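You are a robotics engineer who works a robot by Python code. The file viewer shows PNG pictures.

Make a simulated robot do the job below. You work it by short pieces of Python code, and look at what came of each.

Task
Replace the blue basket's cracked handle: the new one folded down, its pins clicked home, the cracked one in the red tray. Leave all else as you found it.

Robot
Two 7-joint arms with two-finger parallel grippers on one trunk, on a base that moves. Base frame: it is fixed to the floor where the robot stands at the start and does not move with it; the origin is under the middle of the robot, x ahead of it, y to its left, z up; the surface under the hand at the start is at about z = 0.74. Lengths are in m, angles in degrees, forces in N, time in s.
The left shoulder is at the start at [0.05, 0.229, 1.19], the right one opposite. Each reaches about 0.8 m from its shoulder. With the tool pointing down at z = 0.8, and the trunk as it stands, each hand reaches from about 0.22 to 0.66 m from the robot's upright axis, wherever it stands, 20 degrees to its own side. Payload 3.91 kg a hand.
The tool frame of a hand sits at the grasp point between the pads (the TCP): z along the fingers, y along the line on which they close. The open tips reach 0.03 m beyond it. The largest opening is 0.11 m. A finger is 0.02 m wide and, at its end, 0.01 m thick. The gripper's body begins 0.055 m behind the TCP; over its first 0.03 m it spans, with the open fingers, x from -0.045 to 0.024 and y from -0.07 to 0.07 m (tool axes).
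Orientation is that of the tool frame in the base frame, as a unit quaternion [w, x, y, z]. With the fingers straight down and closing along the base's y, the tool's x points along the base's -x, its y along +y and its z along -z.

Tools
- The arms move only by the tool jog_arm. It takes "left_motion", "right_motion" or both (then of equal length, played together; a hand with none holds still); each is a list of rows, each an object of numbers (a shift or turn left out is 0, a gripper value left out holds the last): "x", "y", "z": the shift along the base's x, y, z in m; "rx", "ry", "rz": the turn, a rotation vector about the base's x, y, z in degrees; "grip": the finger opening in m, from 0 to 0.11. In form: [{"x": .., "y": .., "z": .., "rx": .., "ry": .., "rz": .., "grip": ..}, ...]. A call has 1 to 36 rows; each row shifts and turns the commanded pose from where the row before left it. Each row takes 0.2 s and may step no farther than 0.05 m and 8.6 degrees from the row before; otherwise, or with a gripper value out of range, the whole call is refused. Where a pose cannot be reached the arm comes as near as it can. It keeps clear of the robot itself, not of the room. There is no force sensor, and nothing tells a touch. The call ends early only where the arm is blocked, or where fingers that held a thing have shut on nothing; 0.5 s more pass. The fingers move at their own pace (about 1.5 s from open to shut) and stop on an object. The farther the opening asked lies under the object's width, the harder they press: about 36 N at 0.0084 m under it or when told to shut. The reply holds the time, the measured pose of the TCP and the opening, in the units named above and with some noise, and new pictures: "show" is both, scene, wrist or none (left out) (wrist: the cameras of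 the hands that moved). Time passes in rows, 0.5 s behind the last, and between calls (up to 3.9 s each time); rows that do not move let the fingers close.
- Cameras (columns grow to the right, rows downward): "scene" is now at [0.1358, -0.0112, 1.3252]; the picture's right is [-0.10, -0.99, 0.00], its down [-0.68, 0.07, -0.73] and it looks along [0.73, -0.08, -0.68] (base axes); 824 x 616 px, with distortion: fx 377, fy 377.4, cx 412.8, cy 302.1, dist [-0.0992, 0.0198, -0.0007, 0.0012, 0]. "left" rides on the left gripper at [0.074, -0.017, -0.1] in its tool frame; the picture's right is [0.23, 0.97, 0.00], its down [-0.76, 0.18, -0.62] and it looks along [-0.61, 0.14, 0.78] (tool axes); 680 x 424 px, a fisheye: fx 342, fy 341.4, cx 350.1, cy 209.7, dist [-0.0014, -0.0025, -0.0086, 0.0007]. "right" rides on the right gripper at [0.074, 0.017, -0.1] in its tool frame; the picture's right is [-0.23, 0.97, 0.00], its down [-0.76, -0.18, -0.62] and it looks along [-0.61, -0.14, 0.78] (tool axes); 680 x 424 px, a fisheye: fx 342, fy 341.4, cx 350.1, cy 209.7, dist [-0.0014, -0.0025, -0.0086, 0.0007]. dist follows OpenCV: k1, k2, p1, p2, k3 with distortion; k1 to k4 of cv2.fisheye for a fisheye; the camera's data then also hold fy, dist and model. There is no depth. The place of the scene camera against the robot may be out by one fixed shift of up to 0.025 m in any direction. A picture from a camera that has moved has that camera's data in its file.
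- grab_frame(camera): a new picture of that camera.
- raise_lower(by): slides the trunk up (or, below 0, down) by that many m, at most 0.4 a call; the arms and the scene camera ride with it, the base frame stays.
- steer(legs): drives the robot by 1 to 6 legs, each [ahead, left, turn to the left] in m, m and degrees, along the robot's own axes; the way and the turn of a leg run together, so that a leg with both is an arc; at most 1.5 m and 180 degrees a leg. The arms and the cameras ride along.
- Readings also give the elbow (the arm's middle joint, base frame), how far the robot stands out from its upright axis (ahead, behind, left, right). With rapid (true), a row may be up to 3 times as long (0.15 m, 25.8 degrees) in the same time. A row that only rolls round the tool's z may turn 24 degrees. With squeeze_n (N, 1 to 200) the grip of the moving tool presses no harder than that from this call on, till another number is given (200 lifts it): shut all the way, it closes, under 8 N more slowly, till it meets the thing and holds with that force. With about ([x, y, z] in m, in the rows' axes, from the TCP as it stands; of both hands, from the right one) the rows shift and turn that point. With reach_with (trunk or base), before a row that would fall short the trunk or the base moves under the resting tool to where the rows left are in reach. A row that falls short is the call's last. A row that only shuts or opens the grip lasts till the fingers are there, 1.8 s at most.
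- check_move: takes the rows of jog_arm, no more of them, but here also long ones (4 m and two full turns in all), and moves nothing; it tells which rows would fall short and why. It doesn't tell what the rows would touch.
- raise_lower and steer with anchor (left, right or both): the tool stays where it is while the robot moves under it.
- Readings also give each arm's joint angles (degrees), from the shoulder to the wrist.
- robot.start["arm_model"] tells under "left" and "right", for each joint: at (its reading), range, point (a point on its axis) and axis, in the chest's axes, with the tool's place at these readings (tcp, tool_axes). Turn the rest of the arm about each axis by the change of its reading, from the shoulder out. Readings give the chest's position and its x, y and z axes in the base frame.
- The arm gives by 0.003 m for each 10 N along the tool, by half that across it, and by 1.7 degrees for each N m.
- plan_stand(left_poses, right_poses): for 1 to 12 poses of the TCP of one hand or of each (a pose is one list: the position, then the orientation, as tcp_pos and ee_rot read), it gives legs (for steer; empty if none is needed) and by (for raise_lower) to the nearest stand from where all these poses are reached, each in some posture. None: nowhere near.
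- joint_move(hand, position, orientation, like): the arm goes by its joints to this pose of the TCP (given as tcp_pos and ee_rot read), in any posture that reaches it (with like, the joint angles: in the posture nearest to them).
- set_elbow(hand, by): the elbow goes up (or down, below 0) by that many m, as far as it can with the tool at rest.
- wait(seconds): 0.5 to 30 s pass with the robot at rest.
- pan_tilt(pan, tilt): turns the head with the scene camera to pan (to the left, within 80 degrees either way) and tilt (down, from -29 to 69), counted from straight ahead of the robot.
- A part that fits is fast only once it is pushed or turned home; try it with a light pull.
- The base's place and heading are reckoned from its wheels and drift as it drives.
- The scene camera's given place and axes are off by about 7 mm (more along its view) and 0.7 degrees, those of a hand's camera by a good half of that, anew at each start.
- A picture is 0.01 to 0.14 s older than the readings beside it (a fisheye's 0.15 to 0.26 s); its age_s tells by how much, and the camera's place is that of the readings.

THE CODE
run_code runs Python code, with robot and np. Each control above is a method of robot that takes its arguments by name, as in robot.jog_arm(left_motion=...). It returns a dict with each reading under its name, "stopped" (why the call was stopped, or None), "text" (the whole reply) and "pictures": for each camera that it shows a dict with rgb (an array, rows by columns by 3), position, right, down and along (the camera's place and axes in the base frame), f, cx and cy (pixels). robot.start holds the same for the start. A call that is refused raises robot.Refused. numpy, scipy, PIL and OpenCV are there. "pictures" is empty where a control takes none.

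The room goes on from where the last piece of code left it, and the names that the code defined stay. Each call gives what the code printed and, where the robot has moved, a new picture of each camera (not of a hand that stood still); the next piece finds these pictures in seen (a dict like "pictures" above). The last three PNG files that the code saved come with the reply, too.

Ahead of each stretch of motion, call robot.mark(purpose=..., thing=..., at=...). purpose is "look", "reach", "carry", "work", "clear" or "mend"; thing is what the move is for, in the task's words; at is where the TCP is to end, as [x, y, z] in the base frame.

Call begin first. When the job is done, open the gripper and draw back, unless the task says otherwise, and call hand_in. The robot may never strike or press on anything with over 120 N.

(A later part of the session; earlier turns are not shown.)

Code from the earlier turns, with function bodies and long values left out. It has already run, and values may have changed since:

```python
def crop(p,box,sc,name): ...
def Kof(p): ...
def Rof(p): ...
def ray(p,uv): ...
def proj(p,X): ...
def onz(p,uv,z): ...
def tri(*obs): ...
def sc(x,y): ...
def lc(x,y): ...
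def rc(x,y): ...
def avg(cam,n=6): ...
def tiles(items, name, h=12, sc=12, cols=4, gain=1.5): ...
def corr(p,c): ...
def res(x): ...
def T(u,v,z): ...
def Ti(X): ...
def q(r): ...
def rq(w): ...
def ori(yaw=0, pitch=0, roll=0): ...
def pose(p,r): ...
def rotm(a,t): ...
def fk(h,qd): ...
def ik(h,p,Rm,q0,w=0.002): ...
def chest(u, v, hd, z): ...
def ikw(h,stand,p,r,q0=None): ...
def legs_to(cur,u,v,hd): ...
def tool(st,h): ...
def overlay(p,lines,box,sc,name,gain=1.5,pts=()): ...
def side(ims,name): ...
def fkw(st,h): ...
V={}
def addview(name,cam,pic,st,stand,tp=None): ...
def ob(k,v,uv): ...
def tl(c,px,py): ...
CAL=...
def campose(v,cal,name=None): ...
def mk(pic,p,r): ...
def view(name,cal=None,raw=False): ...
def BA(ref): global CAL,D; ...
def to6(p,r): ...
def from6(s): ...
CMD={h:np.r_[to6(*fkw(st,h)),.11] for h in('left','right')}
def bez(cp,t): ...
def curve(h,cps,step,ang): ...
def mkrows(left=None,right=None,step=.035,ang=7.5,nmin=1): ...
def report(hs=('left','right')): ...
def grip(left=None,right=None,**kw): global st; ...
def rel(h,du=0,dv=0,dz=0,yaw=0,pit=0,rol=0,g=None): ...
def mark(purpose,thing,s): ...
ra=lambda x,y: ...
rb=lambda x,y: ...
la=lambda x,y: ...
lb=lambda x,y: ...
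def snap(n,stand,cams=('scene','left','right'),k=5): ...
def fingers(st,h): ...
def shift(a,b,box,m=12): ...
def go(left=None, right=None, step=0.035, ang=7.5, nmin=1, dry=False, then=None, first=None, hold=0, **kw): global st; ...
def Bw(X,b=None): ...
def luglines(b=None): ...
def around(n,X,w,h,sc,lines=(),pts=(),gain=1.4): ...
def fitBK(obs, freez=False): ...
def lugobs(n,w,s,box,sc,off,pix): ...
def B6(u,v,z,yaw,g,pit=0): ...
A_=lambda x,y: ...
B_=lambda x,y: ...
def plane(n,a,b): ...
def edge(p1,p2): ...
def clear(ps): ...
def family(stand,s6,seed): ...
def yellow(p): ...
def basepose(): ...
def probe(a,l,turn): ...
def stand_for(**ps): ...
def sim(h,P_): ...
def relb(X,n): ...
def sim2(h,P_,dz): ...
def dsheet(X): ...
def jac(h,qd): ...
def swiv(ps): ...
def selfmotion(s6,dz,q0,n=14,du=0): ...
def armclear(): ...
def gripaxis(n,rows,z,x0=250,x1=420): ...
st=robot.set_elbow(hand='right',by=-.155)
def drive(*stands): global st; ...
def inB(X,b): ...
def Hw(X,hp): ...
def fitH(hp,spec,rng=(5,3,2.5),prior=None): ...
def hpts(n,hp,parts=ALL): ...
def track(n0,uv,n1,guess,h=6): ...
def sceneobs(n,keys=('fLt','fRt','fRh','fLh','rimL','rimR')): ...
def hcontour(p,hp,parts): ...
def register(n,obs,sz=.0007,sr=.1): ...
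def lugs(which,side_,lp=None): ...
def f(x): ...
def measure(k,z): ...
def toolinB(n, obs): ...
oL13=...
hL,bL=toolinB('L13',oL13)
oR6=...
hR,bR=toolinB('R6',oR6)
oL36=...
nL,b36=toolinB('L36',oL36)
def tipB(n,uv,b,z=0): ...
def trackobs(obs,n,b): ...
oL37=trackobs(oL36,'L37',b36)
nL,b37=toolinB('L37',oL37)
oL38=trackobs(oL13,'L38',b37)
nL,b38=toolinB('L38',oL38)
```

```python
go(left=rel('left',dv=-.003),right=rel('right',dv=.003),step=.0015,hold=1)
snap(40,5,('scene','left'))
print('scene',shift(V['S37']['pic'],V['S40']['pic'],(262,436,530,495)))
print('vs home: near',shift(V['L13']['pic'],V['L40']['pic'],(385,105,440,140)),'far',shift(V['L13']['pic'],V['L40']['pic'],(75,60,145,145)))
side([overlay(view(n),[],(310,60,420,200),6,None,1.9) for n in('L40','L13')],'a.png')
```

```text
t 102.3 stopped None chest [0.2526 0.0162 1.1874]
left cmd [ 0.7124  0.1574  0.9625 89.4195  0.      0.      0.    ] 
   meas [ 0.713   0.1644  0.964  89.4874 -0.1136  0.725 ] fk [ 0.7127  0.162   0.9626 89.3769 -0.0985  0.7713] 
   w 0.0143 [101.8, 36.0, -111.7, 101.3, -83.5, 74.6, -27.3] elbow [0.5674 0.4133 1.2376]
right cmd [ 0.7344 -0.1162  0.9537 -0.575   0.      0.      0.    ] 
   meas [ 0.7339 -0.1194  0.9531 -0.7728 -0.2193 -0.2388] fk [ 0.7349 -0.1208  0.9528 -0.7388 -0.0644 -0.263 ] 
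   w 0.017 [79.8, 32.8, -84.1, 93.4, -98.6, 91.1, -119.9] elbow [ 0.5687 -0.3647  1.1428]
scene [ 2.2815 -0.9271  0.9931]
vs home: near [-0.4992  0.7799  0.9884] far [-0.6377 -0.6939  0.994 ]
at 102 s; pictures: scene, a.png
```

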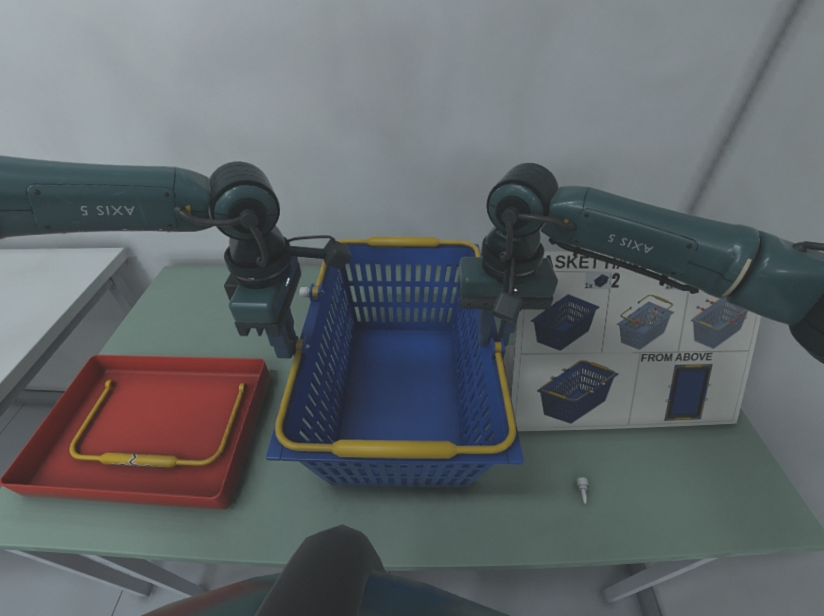

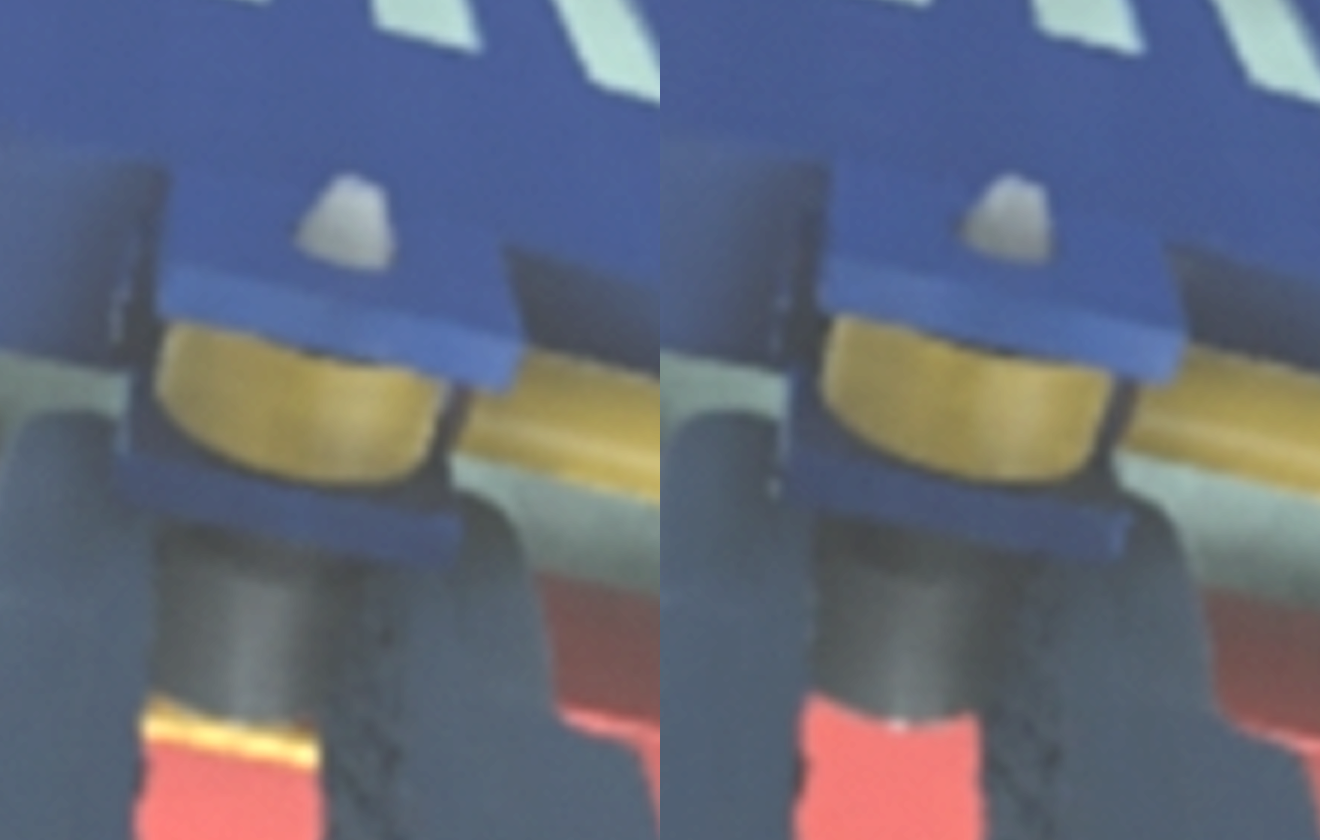

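```python
go(left=rel('left',du=.0001,dv=.0105),right=rel('right',dv=-.004),step=.003,hold=1)
snap(41,5,('scene','left'))
print('scene',shift(V['S37']['pic'],V['S41']['pic'],(262,436,530,495)))
print('vs home: near',shift(V['L13']['pic'],V['L41']['pic'],(385,105,440,140)),'far',shift(V['L13']['pic'],V['L41']['pic'],(75,60,145,145)))
side([overlay(view(n),[],(310,60,420,200),6,None,1.9) for n in('L41','L13')],'a.png')
side([overlay(view('S41'),[],(563,465,603,515),12,None,1.6),overlay(view('S11'),[],(567,473,607,523),12,None,1.6)],'b.png')
```

```text
t 103.6 stopped None chest [0.2531 0.0162 1.1874]
left cmd [ 0.7125  0.1679  0.9625 89.4195  0.      0.      0.    ] 
   meas [ 0.7123  0.1676  0.9633 89.3264 -0.0704 -0.2464] fk [ 0.7125  0.1659  0.9626 89.1438 -0.024  -0.206 ] 
   w 0.0143 [101.7, 37.3, -111.5, 101.9, -83.5, 74.0, -28.2] elbow [0.5624 0.4153 1.2306]
right cmd [ 0.7344 -0.1202  0.9537 -0.575   0.      0.      0.    ] 
   meas [ 0.7339 -0.1154  0.9528 -0.8877 -0.0048  0.1145] fk [ 0.7335 -0.1179  0.9529 -0.8433 -0.0442  0.0187] 
   w 0.0171 [79.8, 32.7, -84.1, 93.8, -98.5, 90.9, -119.3] elbow [ 0.5692 -0.3658  1.1422]
scene [-0.7707 -0.1952  0.9887]
vs home: near [-0.4019  0.7726  0.9896] far [-0.4574 -1.0448  0.9957]
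at 104 s; pictures: scene, right, left, a.png, b.png
```

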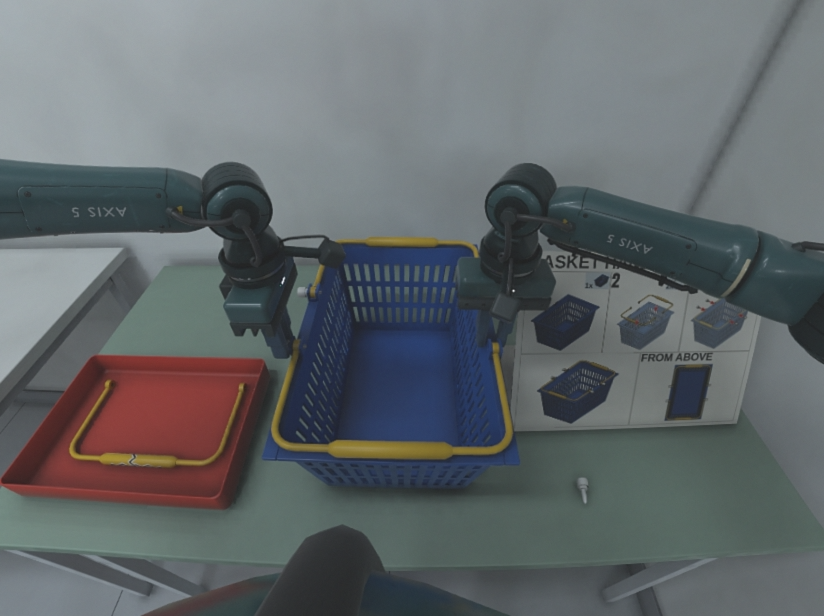

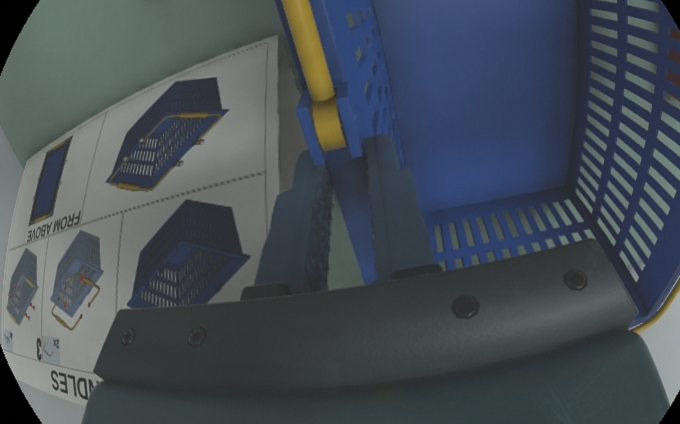

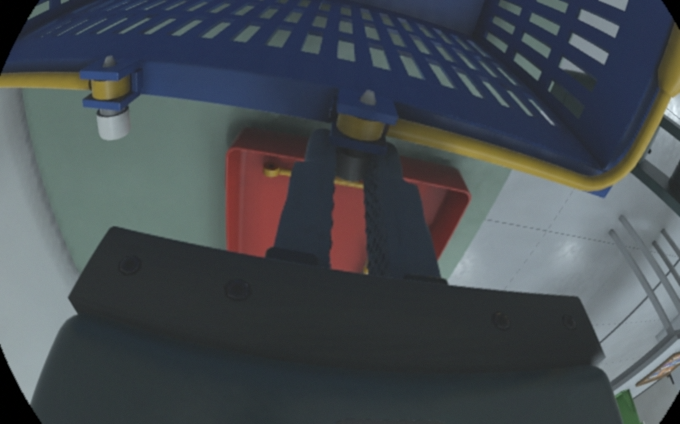

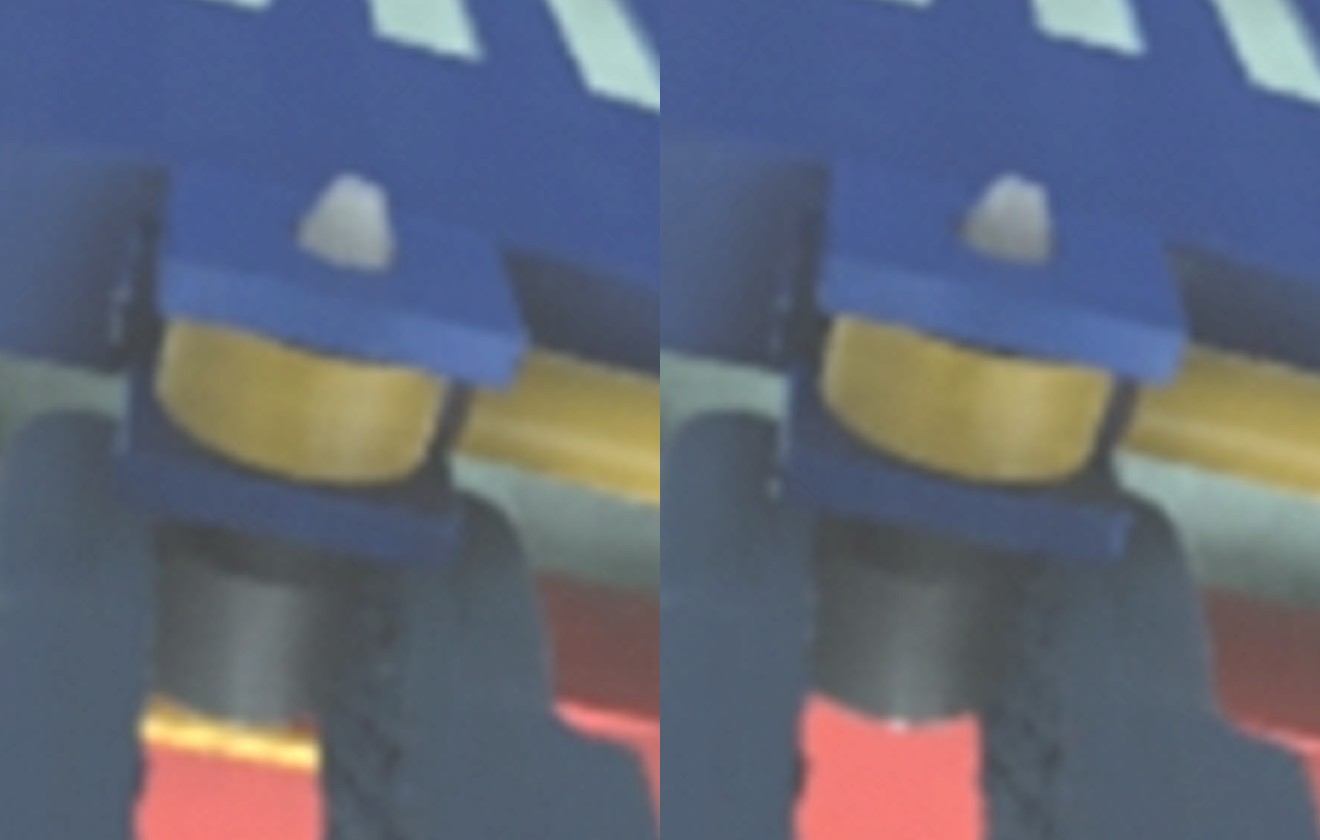

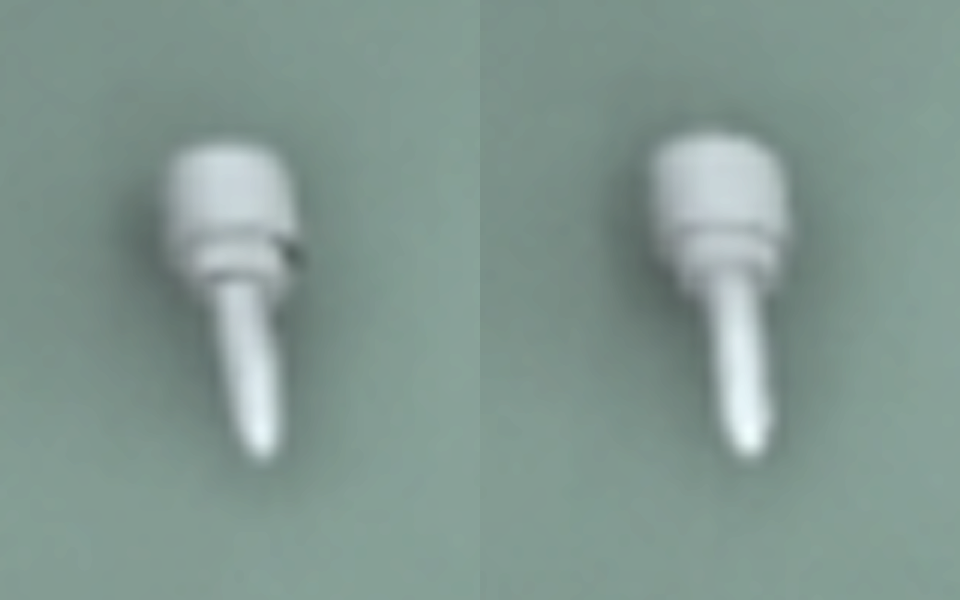

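```python
a1,a2=[Ti(onz(view('S41'),uv,.751)) for uv in[(563+232/12,465+200/12),(563+263/12,465+458/12)]];b1,b2=[Ti(onz(view('S11'),uv,.751)) for uv in[(567+240/12,473+197/12),(567+270/12,473+457/12)]]
ang=lambda d:np.degrees(np.arctan2(d[1],d[0]));print(a1,ang(a1-a2),b1,ang(b1-b2))
pk=np.r_[np.array([.6002,-.2649])+(a1-b1)[:2],.7744,-10+(ang(a1-a2)-ang(b1-b2))*.5,0,0,.03];print(pk)
BK=fitBK(sceneobs('S41',('fLt','rimL','rimR')));rimL=B6(.0265,.1317,.0105,0,.03);print(rimL)
mark('reach',"the right pin",pk)
cl,cr=CMD['left'].copy(),CMD['right'].copy()
go(left=[[cl[0],cl[1],1.02,cl[3],0,0,.03],[.72,.16,1.03,45,0,0,.03],[rimL[0],rimL[1],1.02,rimL[3],0,0,.03],[rimL[0],rimL[1],.988,rimL[3],0,0,.03]],
   right=[[cr[0],cr[1],1.05,cr[3],0,0,.03],[.66,-.22,1.05,-5,0,0,.03],[pk[0],pk[1],.95,pk[3],0,0,.03],[pk[0],pk[1],.80,pk[3],0,0,.03]],first=dict(left=.03,right=.03),step=.03,hold=1)
snap(42,5)
side([overlay(view('R42'),[],(300,55,390,175),7,None,1.4),around('L42',Bw([0,.138,0]),110,90,7,luglines())],'a.png')
```

```text
[ 0.6008 -0.2681  0.751 ] -10.435466804715313 [ 0.5998 -0.2643  0.751 ] -10.142386813830539
[  0.6011  -0.2687   0.7744 -10.1465   0.       0.       0.03  ]
BK [ 0.7095  0.0162  0.9432 -0.886 ] res [ 0.2  0.4 -0.2 -0.1  0.1 -0.1  0. ]
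[ 0.738   0.1475  0.9537 -0.886   0.      0.      0.03  ]
t 107.9 stopped None chest [0.2527 0.0163 1.1875]
left cmd [ 0.738   0.1475  0.988  -0.886   0.      0.      0.03  ] 
   meas [ 0.7379  0.1492  0.9878 -0.8877 -0.1145 -0.0048] fk [ 0.7371  0.1483  0.9881 -0.8608 -0.1886 -0.0227] 
   w 0.0301 [100.1, 33.3, -105.4, 94.7, -82.1, 79.7, -120.6] elbow [0.5738 0.3985 1.2324]
right cmd [  0.6011  -0.2687   0.8    -10.1465   0.       0.       0.03  ] 
   meas [  0.6004  -0.2681   0.7967 -10.3345  -0.1192  -0.1098] fk [  0.6003  -0.268    0.7973 -10.2953  -0.0617   0.0087] 
   w 0.0302 [59.5, 63.7, -93.7, 114.1, -116.4, 68.1, -114.4] elbow [ 0.4285 -0.482   1.1074]
L42 box (np.float64(321.0), np.float64(46.0)) sc 7 w 770
at 108 s; pictures: scene, right, left, a.png
```

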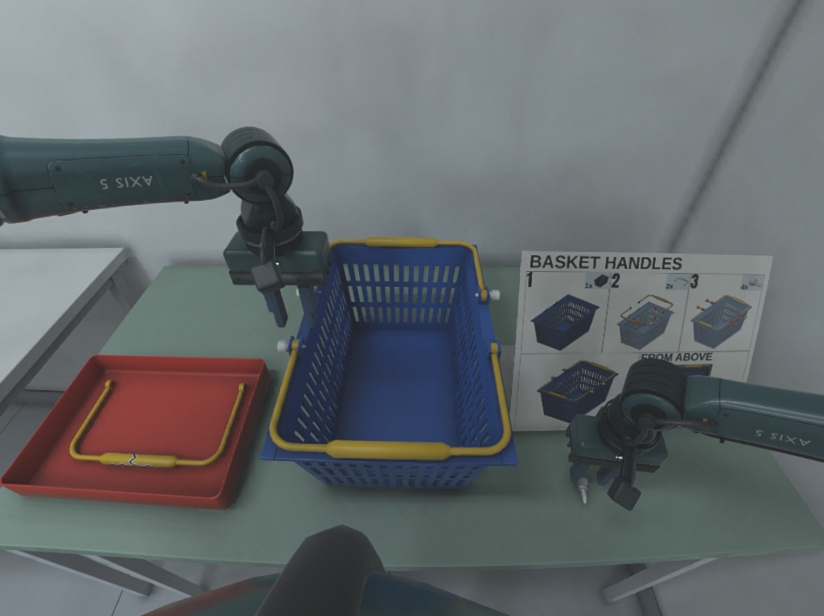

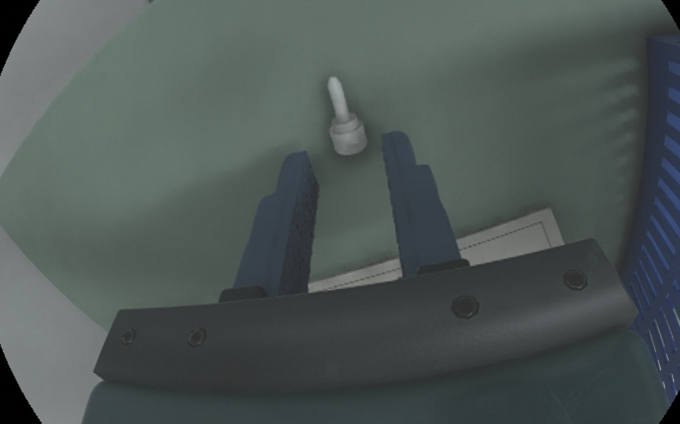

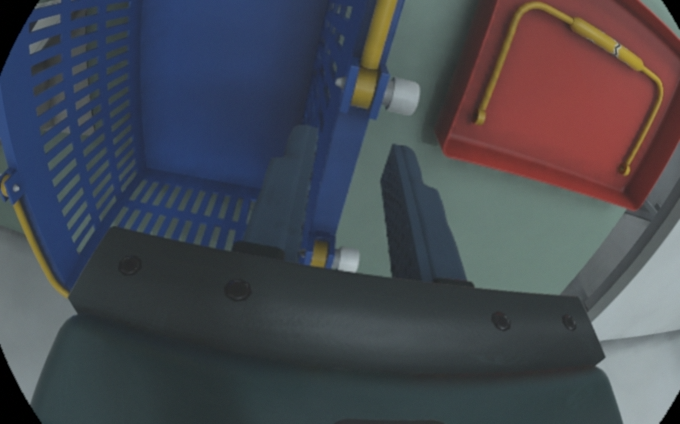

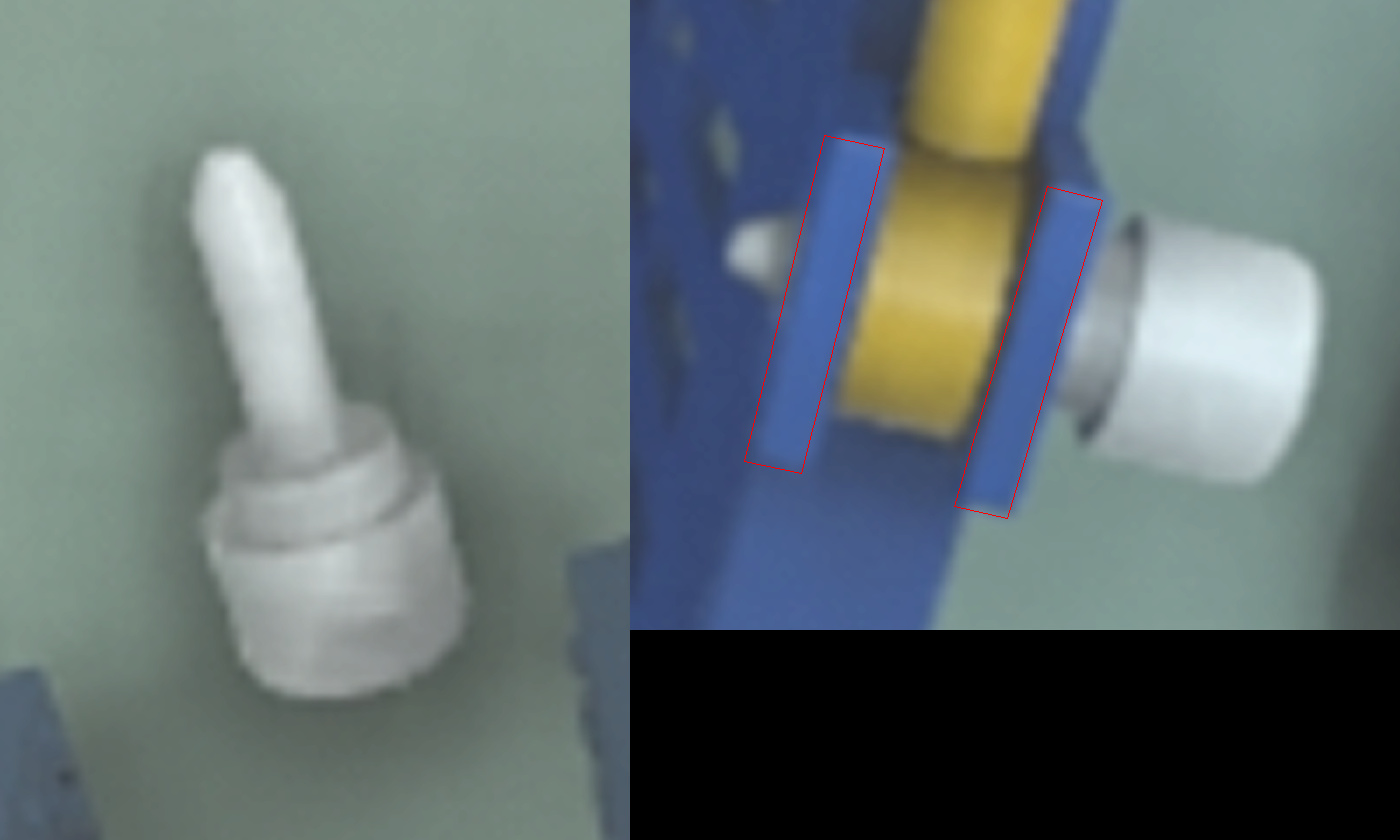

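```python
t1,h1=[Ti(onz(view('R42'),uv,.7511)) for uv in[(300+227/7,55+152/7),(300+338/7,55+575/7)]];t0,h0_=[Ti(onz(view('R9'),uv,.7511)) for uv in[(295+208/6,80+87/6),(295+308/6,80+492/6)]]
print(t1,h1,ang(h1-t1),t0,h0_,ang(h0_-t0))
pk=np.r_[np.array([.6002,-.2649])+(h1-h0_)[:2],.7728,-10.15,0,0,.026];print(pk)
rimL[1]+=.0003
go(left=rimL,right=pk,step=.01,hold=1,then=dict(left=0))
snap(43,5)
side([overlay(view(n),[],(295,80,395,200),6,None,1.5) for n in['R43','R10']],'a.png');print(shift(V['R10']['pic'],V['R43']['pic'],(320,92,372,192)))
```

```text
[ 0.568  -0.2617  0.7511] [ 0.5979 -0.2674  0.7511] -10.741254740393547 [ 0.5683 -0.259   0.7511] [ 0.5977 -0.2651  0.7511] -11.779901736076791
[  0.6004  -0.2671   0.7728 -10.15     0.       0.       0.026 ]
t 110.0 stopped None chest [0.2527 0.0163 1.1875]
left cmd [ 0.738   0.1478  0.9537 -0.886   0.      0.      0.    ] 
   meas [ 0.739   0.1493  0.953  -0.8877 -0.1145 -0.0048] fk [ 0.7376  0.1478  0.953  -0.7292 -0.1585 -0.0095] 
   w 0.0173 [96.5, 32.7, -106.9, 94.0, -85.2, 76.4, -120.1] elbow [0.5776 0.3927 1.2112]
right cmd [  0.6004  -0.2671   0.7728 -10.15     0.       0.       0.026 ] 
   meas [  0.6005  -0.266    0.773  -10.3345  -0.1192  -0.1098] fk [  0.5997  -0.2675   0.7735 -10.3612  -0.1076  -0.0604] 
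   w 0.0269 [57.1, 61.8, -94.6, 111.0, -118.5, 65.5, -114.2] elbow [ 0.4337 -0.4766  1.0988]
[-1.281  -0.4094  0.9815]
at 110 s; pictures: scene, right, left, a.png
```

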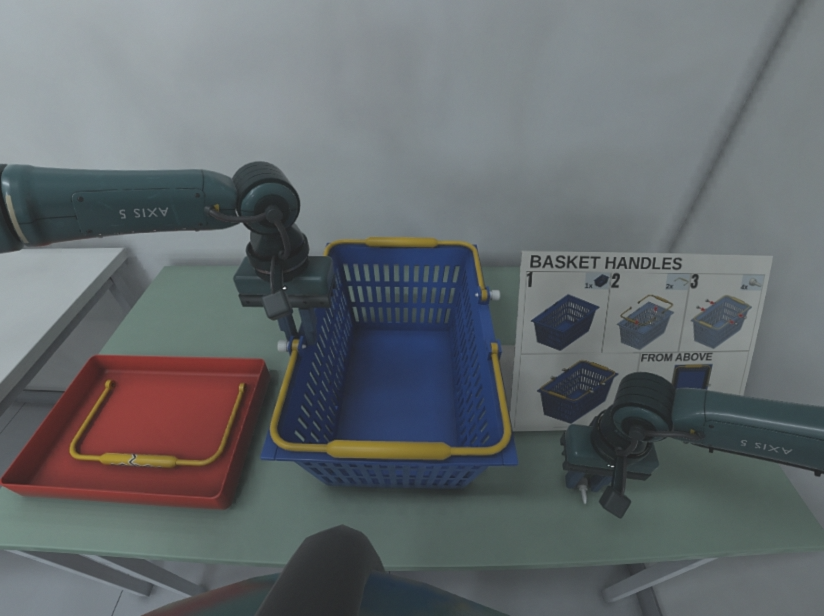

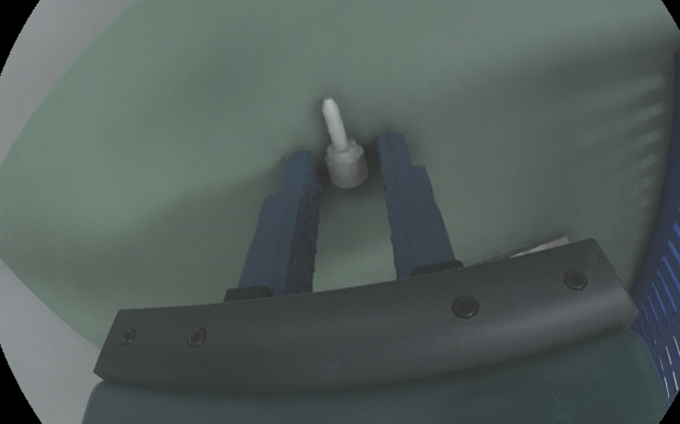

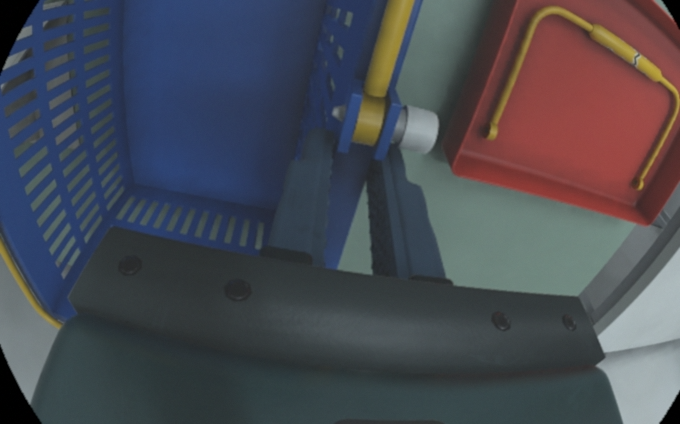

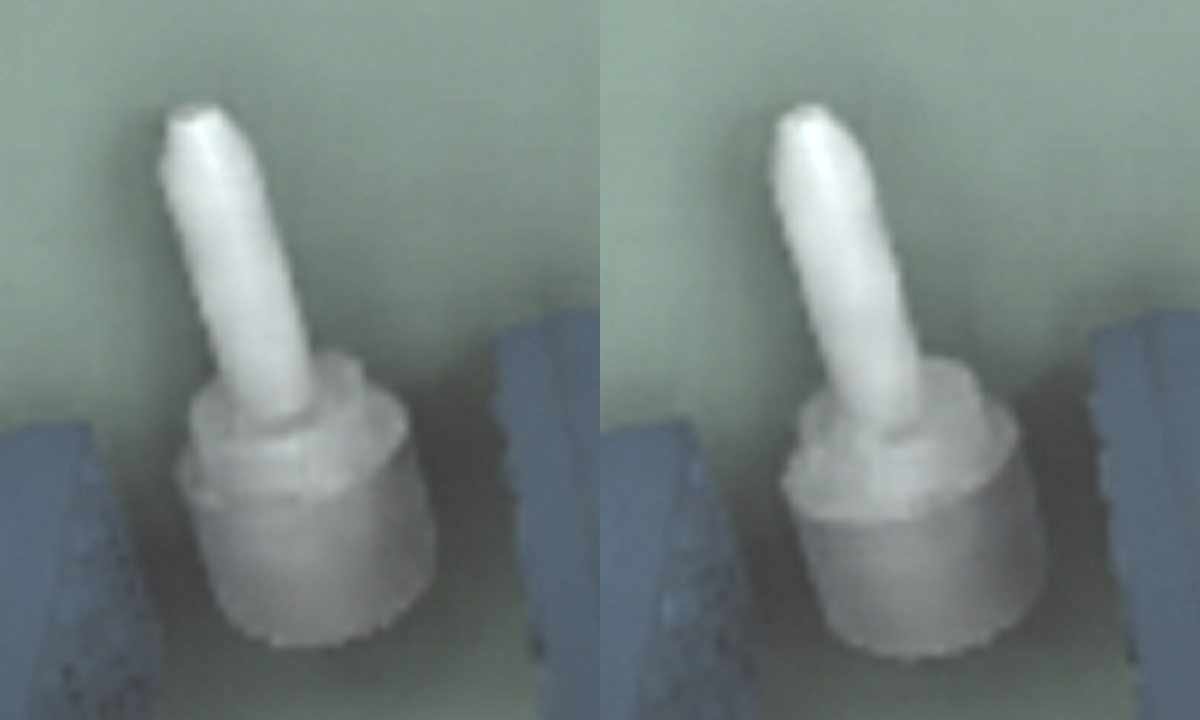

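```python
grip(right=0)
snap(44,5,('scene','right'));zin=to6(*fkw(st,'right'))[2]-.7511;print('pin axis under TCP',zin,shift(V['R9']['pic'],V['R44']['pic'],(320,88,352,135)))
assert st['right_gripper_width']>.012
BK=fitBK(sceneobs('S44',('fRt','fRh','rimL','rimR')))
pre=B6(.0002,-.185,zin,-90,0);print(pre)
mark('carry',"the right pin",pre)
c=CMD['right']
go(right=[[c[0],c[1],.88,c[3],0,0,0],[.63,-.26,.97,-55,0,0,0],[pre[0],pre[1]-.03,pre[2],pre[3],0,0,0],pre],step=.03,hold=2)
snap(45,5,('scene','right'))
side([overlay(view('R45'),luglines(),(255,5,375,125),7,None,1.4),overlay(view('R45'),luglines(),(550,0,620,90),7,None,1.4)],'a.png')
side([around('S45',Bw([0,-.15,0]),60,50,12,gain=1.5),overlay(view('S7'),[],(488,329,548,379),12,None,1.5)],'b.png')
```

```text
t 110.8 stopped None chest [0.2527 0.0164 1.1875]
right cmd [  0.6004  -0.2671   0.7728 -10.15     0.       0.       0.    ] 
   meas [  0.6004  -0.2659   0.773  -10.3345  -0.1192  -0.1098] fk [  0.5997  -0.2674   0.7735 -10.3612  -0.1076  -0.0604] 
   w 0.0143 [57.1, 61.8, -94.6, 111.0, -118.5, 65.5, -114.2] elbow [ 0.4348 -0.478   1.0987]
pin axis under TCP 0.022409060647307966 [-0.3222  5.1407  0.985 ]
skip rimL 0.8
BK [ 0.7096  0.0176  0.9432 -1.1435] res [-0.1 -0.   0.1  0.   0.   0.  -0. ]
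[  0.7061  -0.1674   0.9656 -91.1435   0.       0.       0.    ]
t 114.1 stopped None chest [0.2527 0.0164 1.1869]
right cmd [  0.7061  -0.1674   0.9656 -91.1435   0.       0.       0.    ] 
   meas [  0.7059  -0.1659   0.9655 -91.3208   0.0061  -0.1619] fk [  0.7057  -0.1677   0.9646 -91.4841  -0.0129  -0.0828] 
   w 0.0143 [76.9, 42.8, -79.0, 103.3, -98.9, 94.2, -30.0] elbow [ 0.5366 -0.4089  1.1378]
S45 box (np.float64(477.0), np.float64(323.0)) sc 12 w 720
at 114 s; pictures: scene, right, a.png, b.png
```

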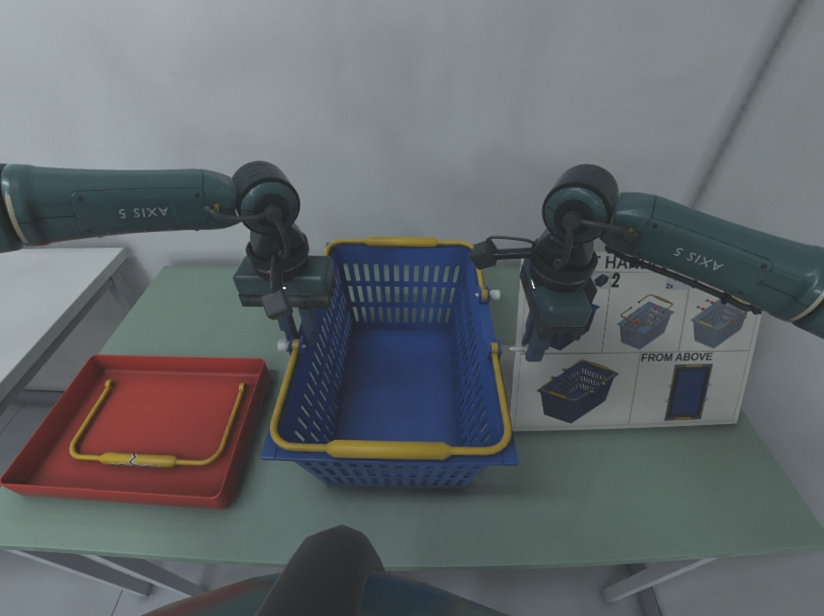

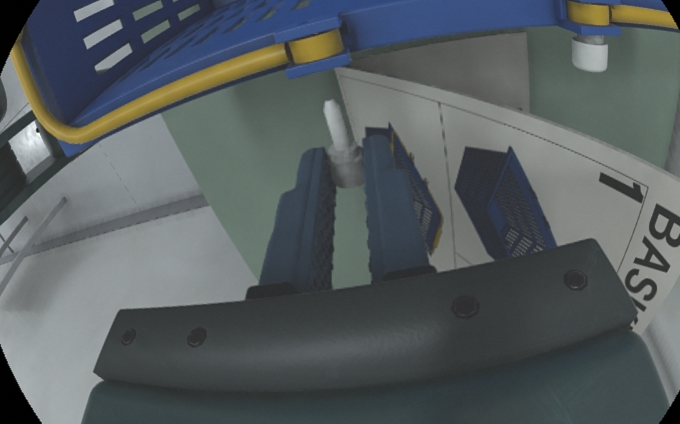

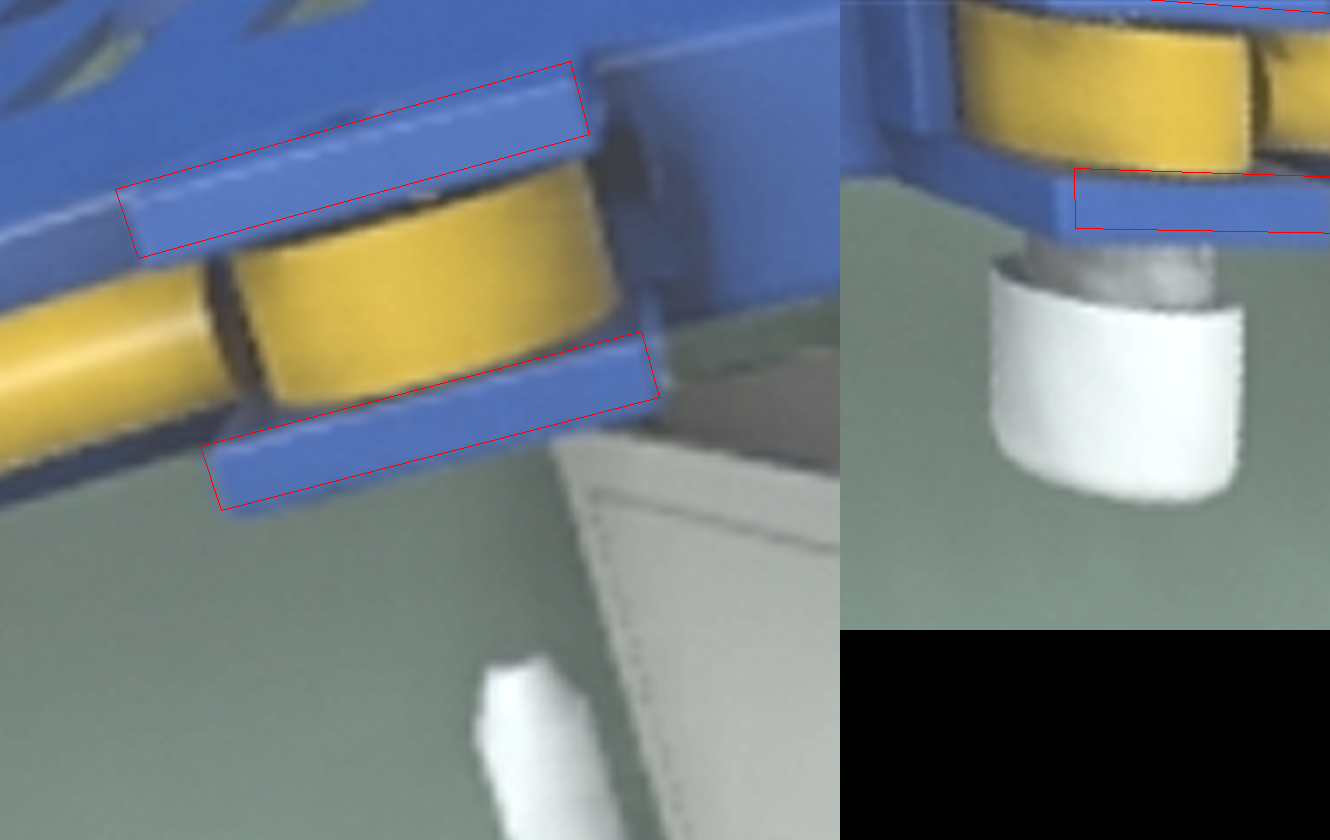

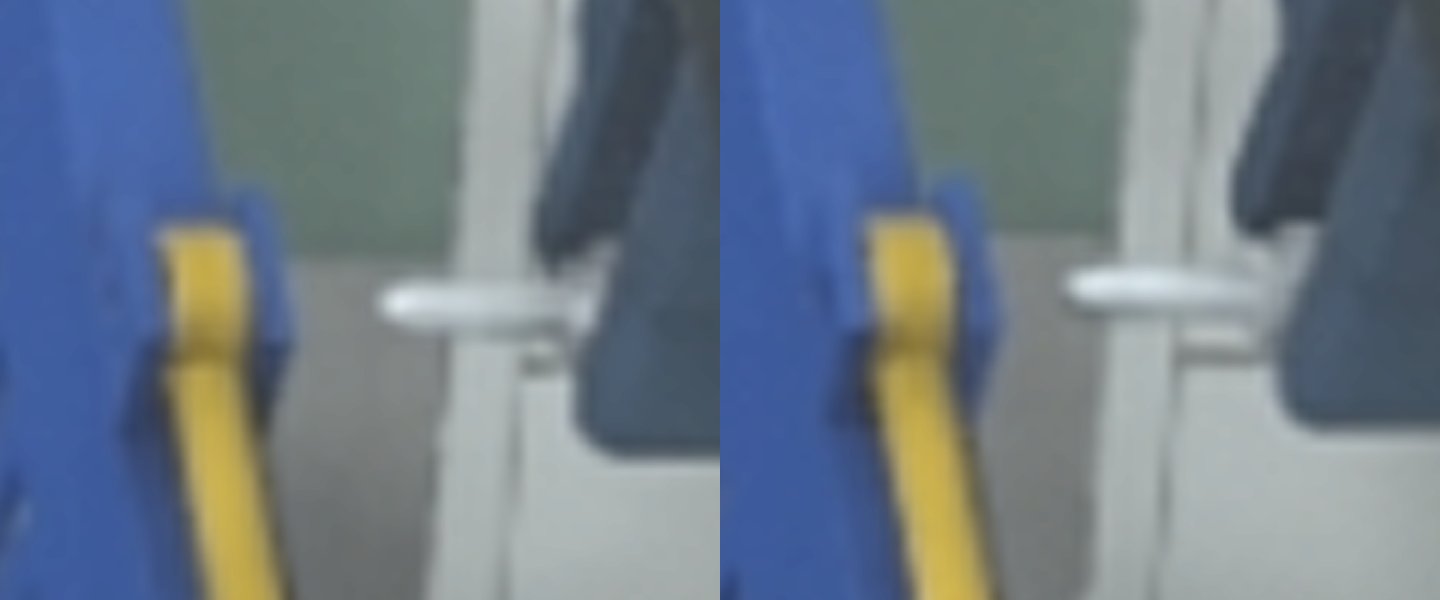

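```python
oR45=lugobs('R45','n','R',(255,5),7,0,[(125,200),(580,76),(147,270),(597,147),(208,456),(650,342),(228,521),(668,408)])+lugobs('R45','f','R',(550,0),7,840,[None]*4+[(1058,176),None,(1060,240),None])
nR,b45=toolinB('R45',oR45)
bs=fitBK(sceneobs('S45',('fRt','fRh','rimL','rimR')))
def rayB(n,uv,b):
    o,d=ray(view(n),uv);return inB(o,b),inB(o+d,b)-inB(o,b)
def triB(*rs):
    A=sum(np.eye(3)-np.outer(d,d) for o,d in rs);return np.linalg.solve(A,sum((np.eye(3)-np.outer(d,d))@o for o,d in rs))
tipR=(255+516/7,5+660/7)
print('tip (two cameras)',triB(rayB('R45',tipR,b45),rayB('S45',(477+378/12,323+303/12),bs)),'tip (hand camera)',tipB('R45',tipR,b45,nR[2]-zin))
print('eye',tipB('R45',(255+425/7,5+280/7),b45),'eye in scene',tipB('S45',(477+207/12,323+295/12),bs),'hole in scene',tipB('S45',(477+112/12,323+295/12),bs))
print('tip at home',tipB('R6',(290+275/7,80+88/7),bR))
```

```text
R45 tcp in basket [-0.0002 -0.1845  0.0228] yaw -90.35 basket [ 0.7096  0.0167  0.9418 -1.139 ] rms 0.34
skip rimL 0.76
BK [ 0.7096  0.0176  0.9432 -1.1542] res [-0.  -0.1  0.   0.1  0.   0.  -0. ]
tip (two cameras) [-0.0003 -0.1528  0.0011] tip (hand camera) [-0.0004 -0.1535  0.0004]
eye [ 0.0005 -0.1323 -0.    ] eye in scene [ 0.0014 -0.1336 -0.    ] hole in scene [ 0.0012 -0.1229 -0.    ]
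tip at home [ 0.0004 -0.1187 -0.    ]
at 114 s; pictures: none, as the robot has not moved
```

```python
mark('work',"the new handle's right pin",rel('right',du=.0013,dv=.0345))
go(right=rel('right',du=.0008,dv=.0112,dz=-.0007),step=.004,hold=1)
snap(46,5,('scene','right'))
oR46=trackobs(oR45,'R46',b45);nR,b46=toolinB('R46',oR46);print('tip',tipB('R46',tipR,b46,nR[2]-zin))
side([overlay(view('R46'),luglines(b46),(270,30,380,140),6,None,1.4),around('S46',Bw([0,-.15,0]),60,50,12,gain=1.5)],'a.png')
```

```text
t 115.2 stopped None chest [0.2527 0.0164 1.1869]
right cmd [  0.7069  -0.1562   0.9649 -91.1435   0.       0.       0.    ] 
   meas [  0.7083  -0.1546   0.9647 -91.2448   0.0062  -0.162 ] fk [  0.7066  -0.1567   0.9649 -91.3953  -0.0433  -0.1105] 
   w 0.0143 [77.1, 41.0, -79.2, 102.7, -99.0, 94.4, -28.9] elbow [ 0.5384 -0.4057  1.138 ]
tracked 4 of 10
R46 tcp in basket [ 0.0008 -0.1743  0.0232] yaw -90.37 basket [ 0.7089  0.0176  0.9417 -1.0276] rms 0.41
tip [ 0.0006 -0.1433  0.0008]
S46 box (np.float64(477.0), np.float64(323.0)) sc 12 w 720
at 115 s; pictures: scene, right, a.png
```

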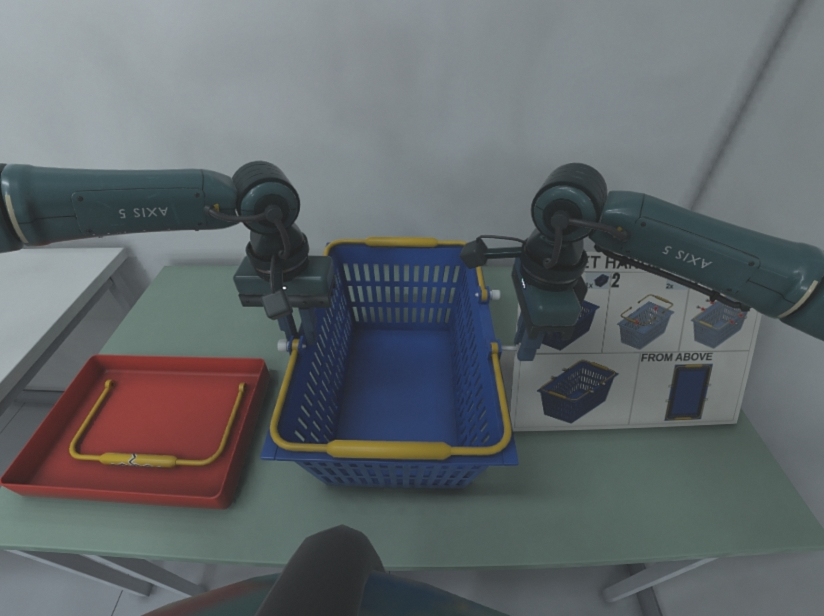

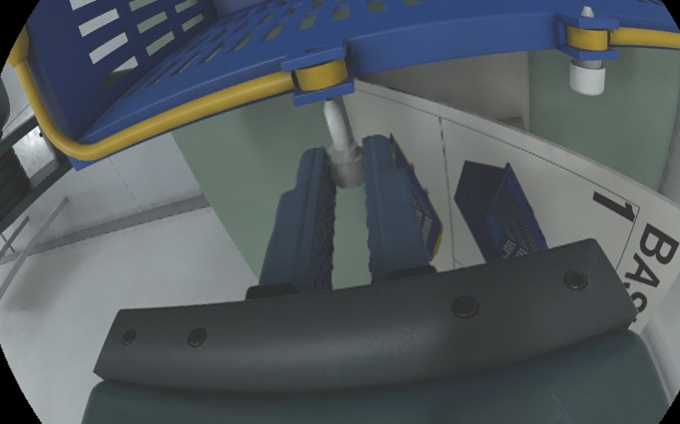

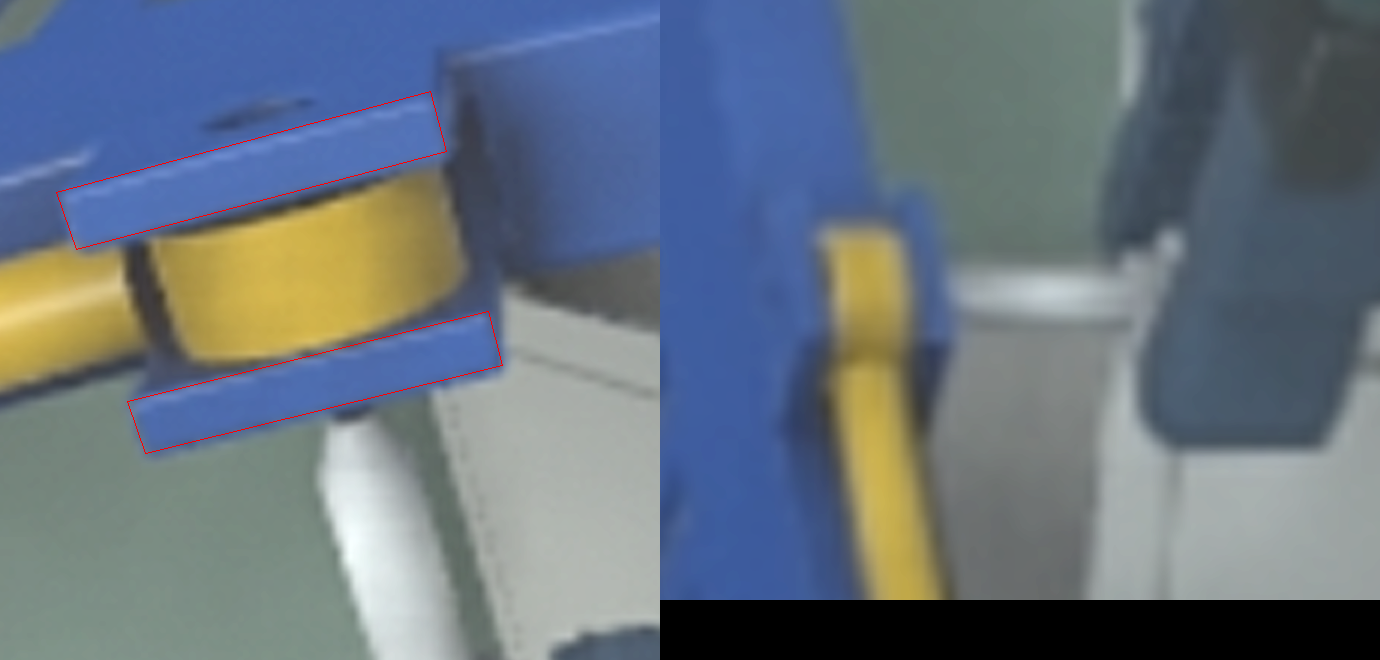

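```python
go(right=[rel('right',dv=.002,dz=-.0006),rel('right',du=.0001,dv=.0135,dz=-.0006)],step=.003)
snap(47,5,('scene','right'))
print('scene',shift(V['S46']['pic'],V['S47']['pic'],(262,436,530,495)),'pin in hand',shift(V['R45']['pic'],V['R47']['pic'],(332,145,362,180)));report(['left'])
oR47=trackobs(oR6,'R47',b46);nR,b47=toolinB('R47',oR47);print('tip',tipB('R47',tipR,b47,nR[2]-zin))
side([overlay(view('R47'),luglines(b47),(280,55,390,195),6,None,1.4),around('S47',Bw([0,-.15,0]),60,50,12,gain=1.5)],'a.png')
```

```text
t 116.7 stopped None chest [0.2527 0.0163 1.187 ]
right cmd [  0.707   -0.1427   0.9643 -91.1435   0.       0.       0.    ] 
   meas [  0.7073  -0.1409   0.964  -91.1591   0.0127  -0.3238] fk [  0.7063  -0.1427   0.9634 -91.3227  -0.1122  -0.3284] 
   w 0.0143 [77.1, 38.7, -79.5, 102.1, -99.4, 94.7, -27.3] elbow [ 0.5472 -0.3952  1.1318]
scene [-0.2732 -0.0437  0.9977] pin in hand [0.1558 0.1061 0.898 ]
t 116.7 stopped None chest [0.2527 0.0163 1.187 ]
left cmd [ 0.738   0.1478  0.9537 -0.886   0.      0.      0.    ] 
   meas [ 0.7392  0.1495  0.953  -1.0021 -0.1145 -0.0046] fk [ 0.7372  0.1482  0.9525 -0.9267 -0.1834 -0.0196] 
   w 0.0171 [96.5, 32.8, -106.9, 94.1, -85.2, 76.4, -120.3] elbow [0.579  0.3926 1.2109]
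tracked 10 of 16
R47 tcp in basket [ 0.0003 -0.1614  0.0216] yaw -89.98 basket [ 0.7098  0.0186  0.9418 -1.341 ] rms 0.47
tip [-0.0001 -0.1304 -0.0008]
S47 box (np.float64(476.0), np.float64(323.0)) sc 12 w 720
at 117 s; pictures: scene, right, a.png
```

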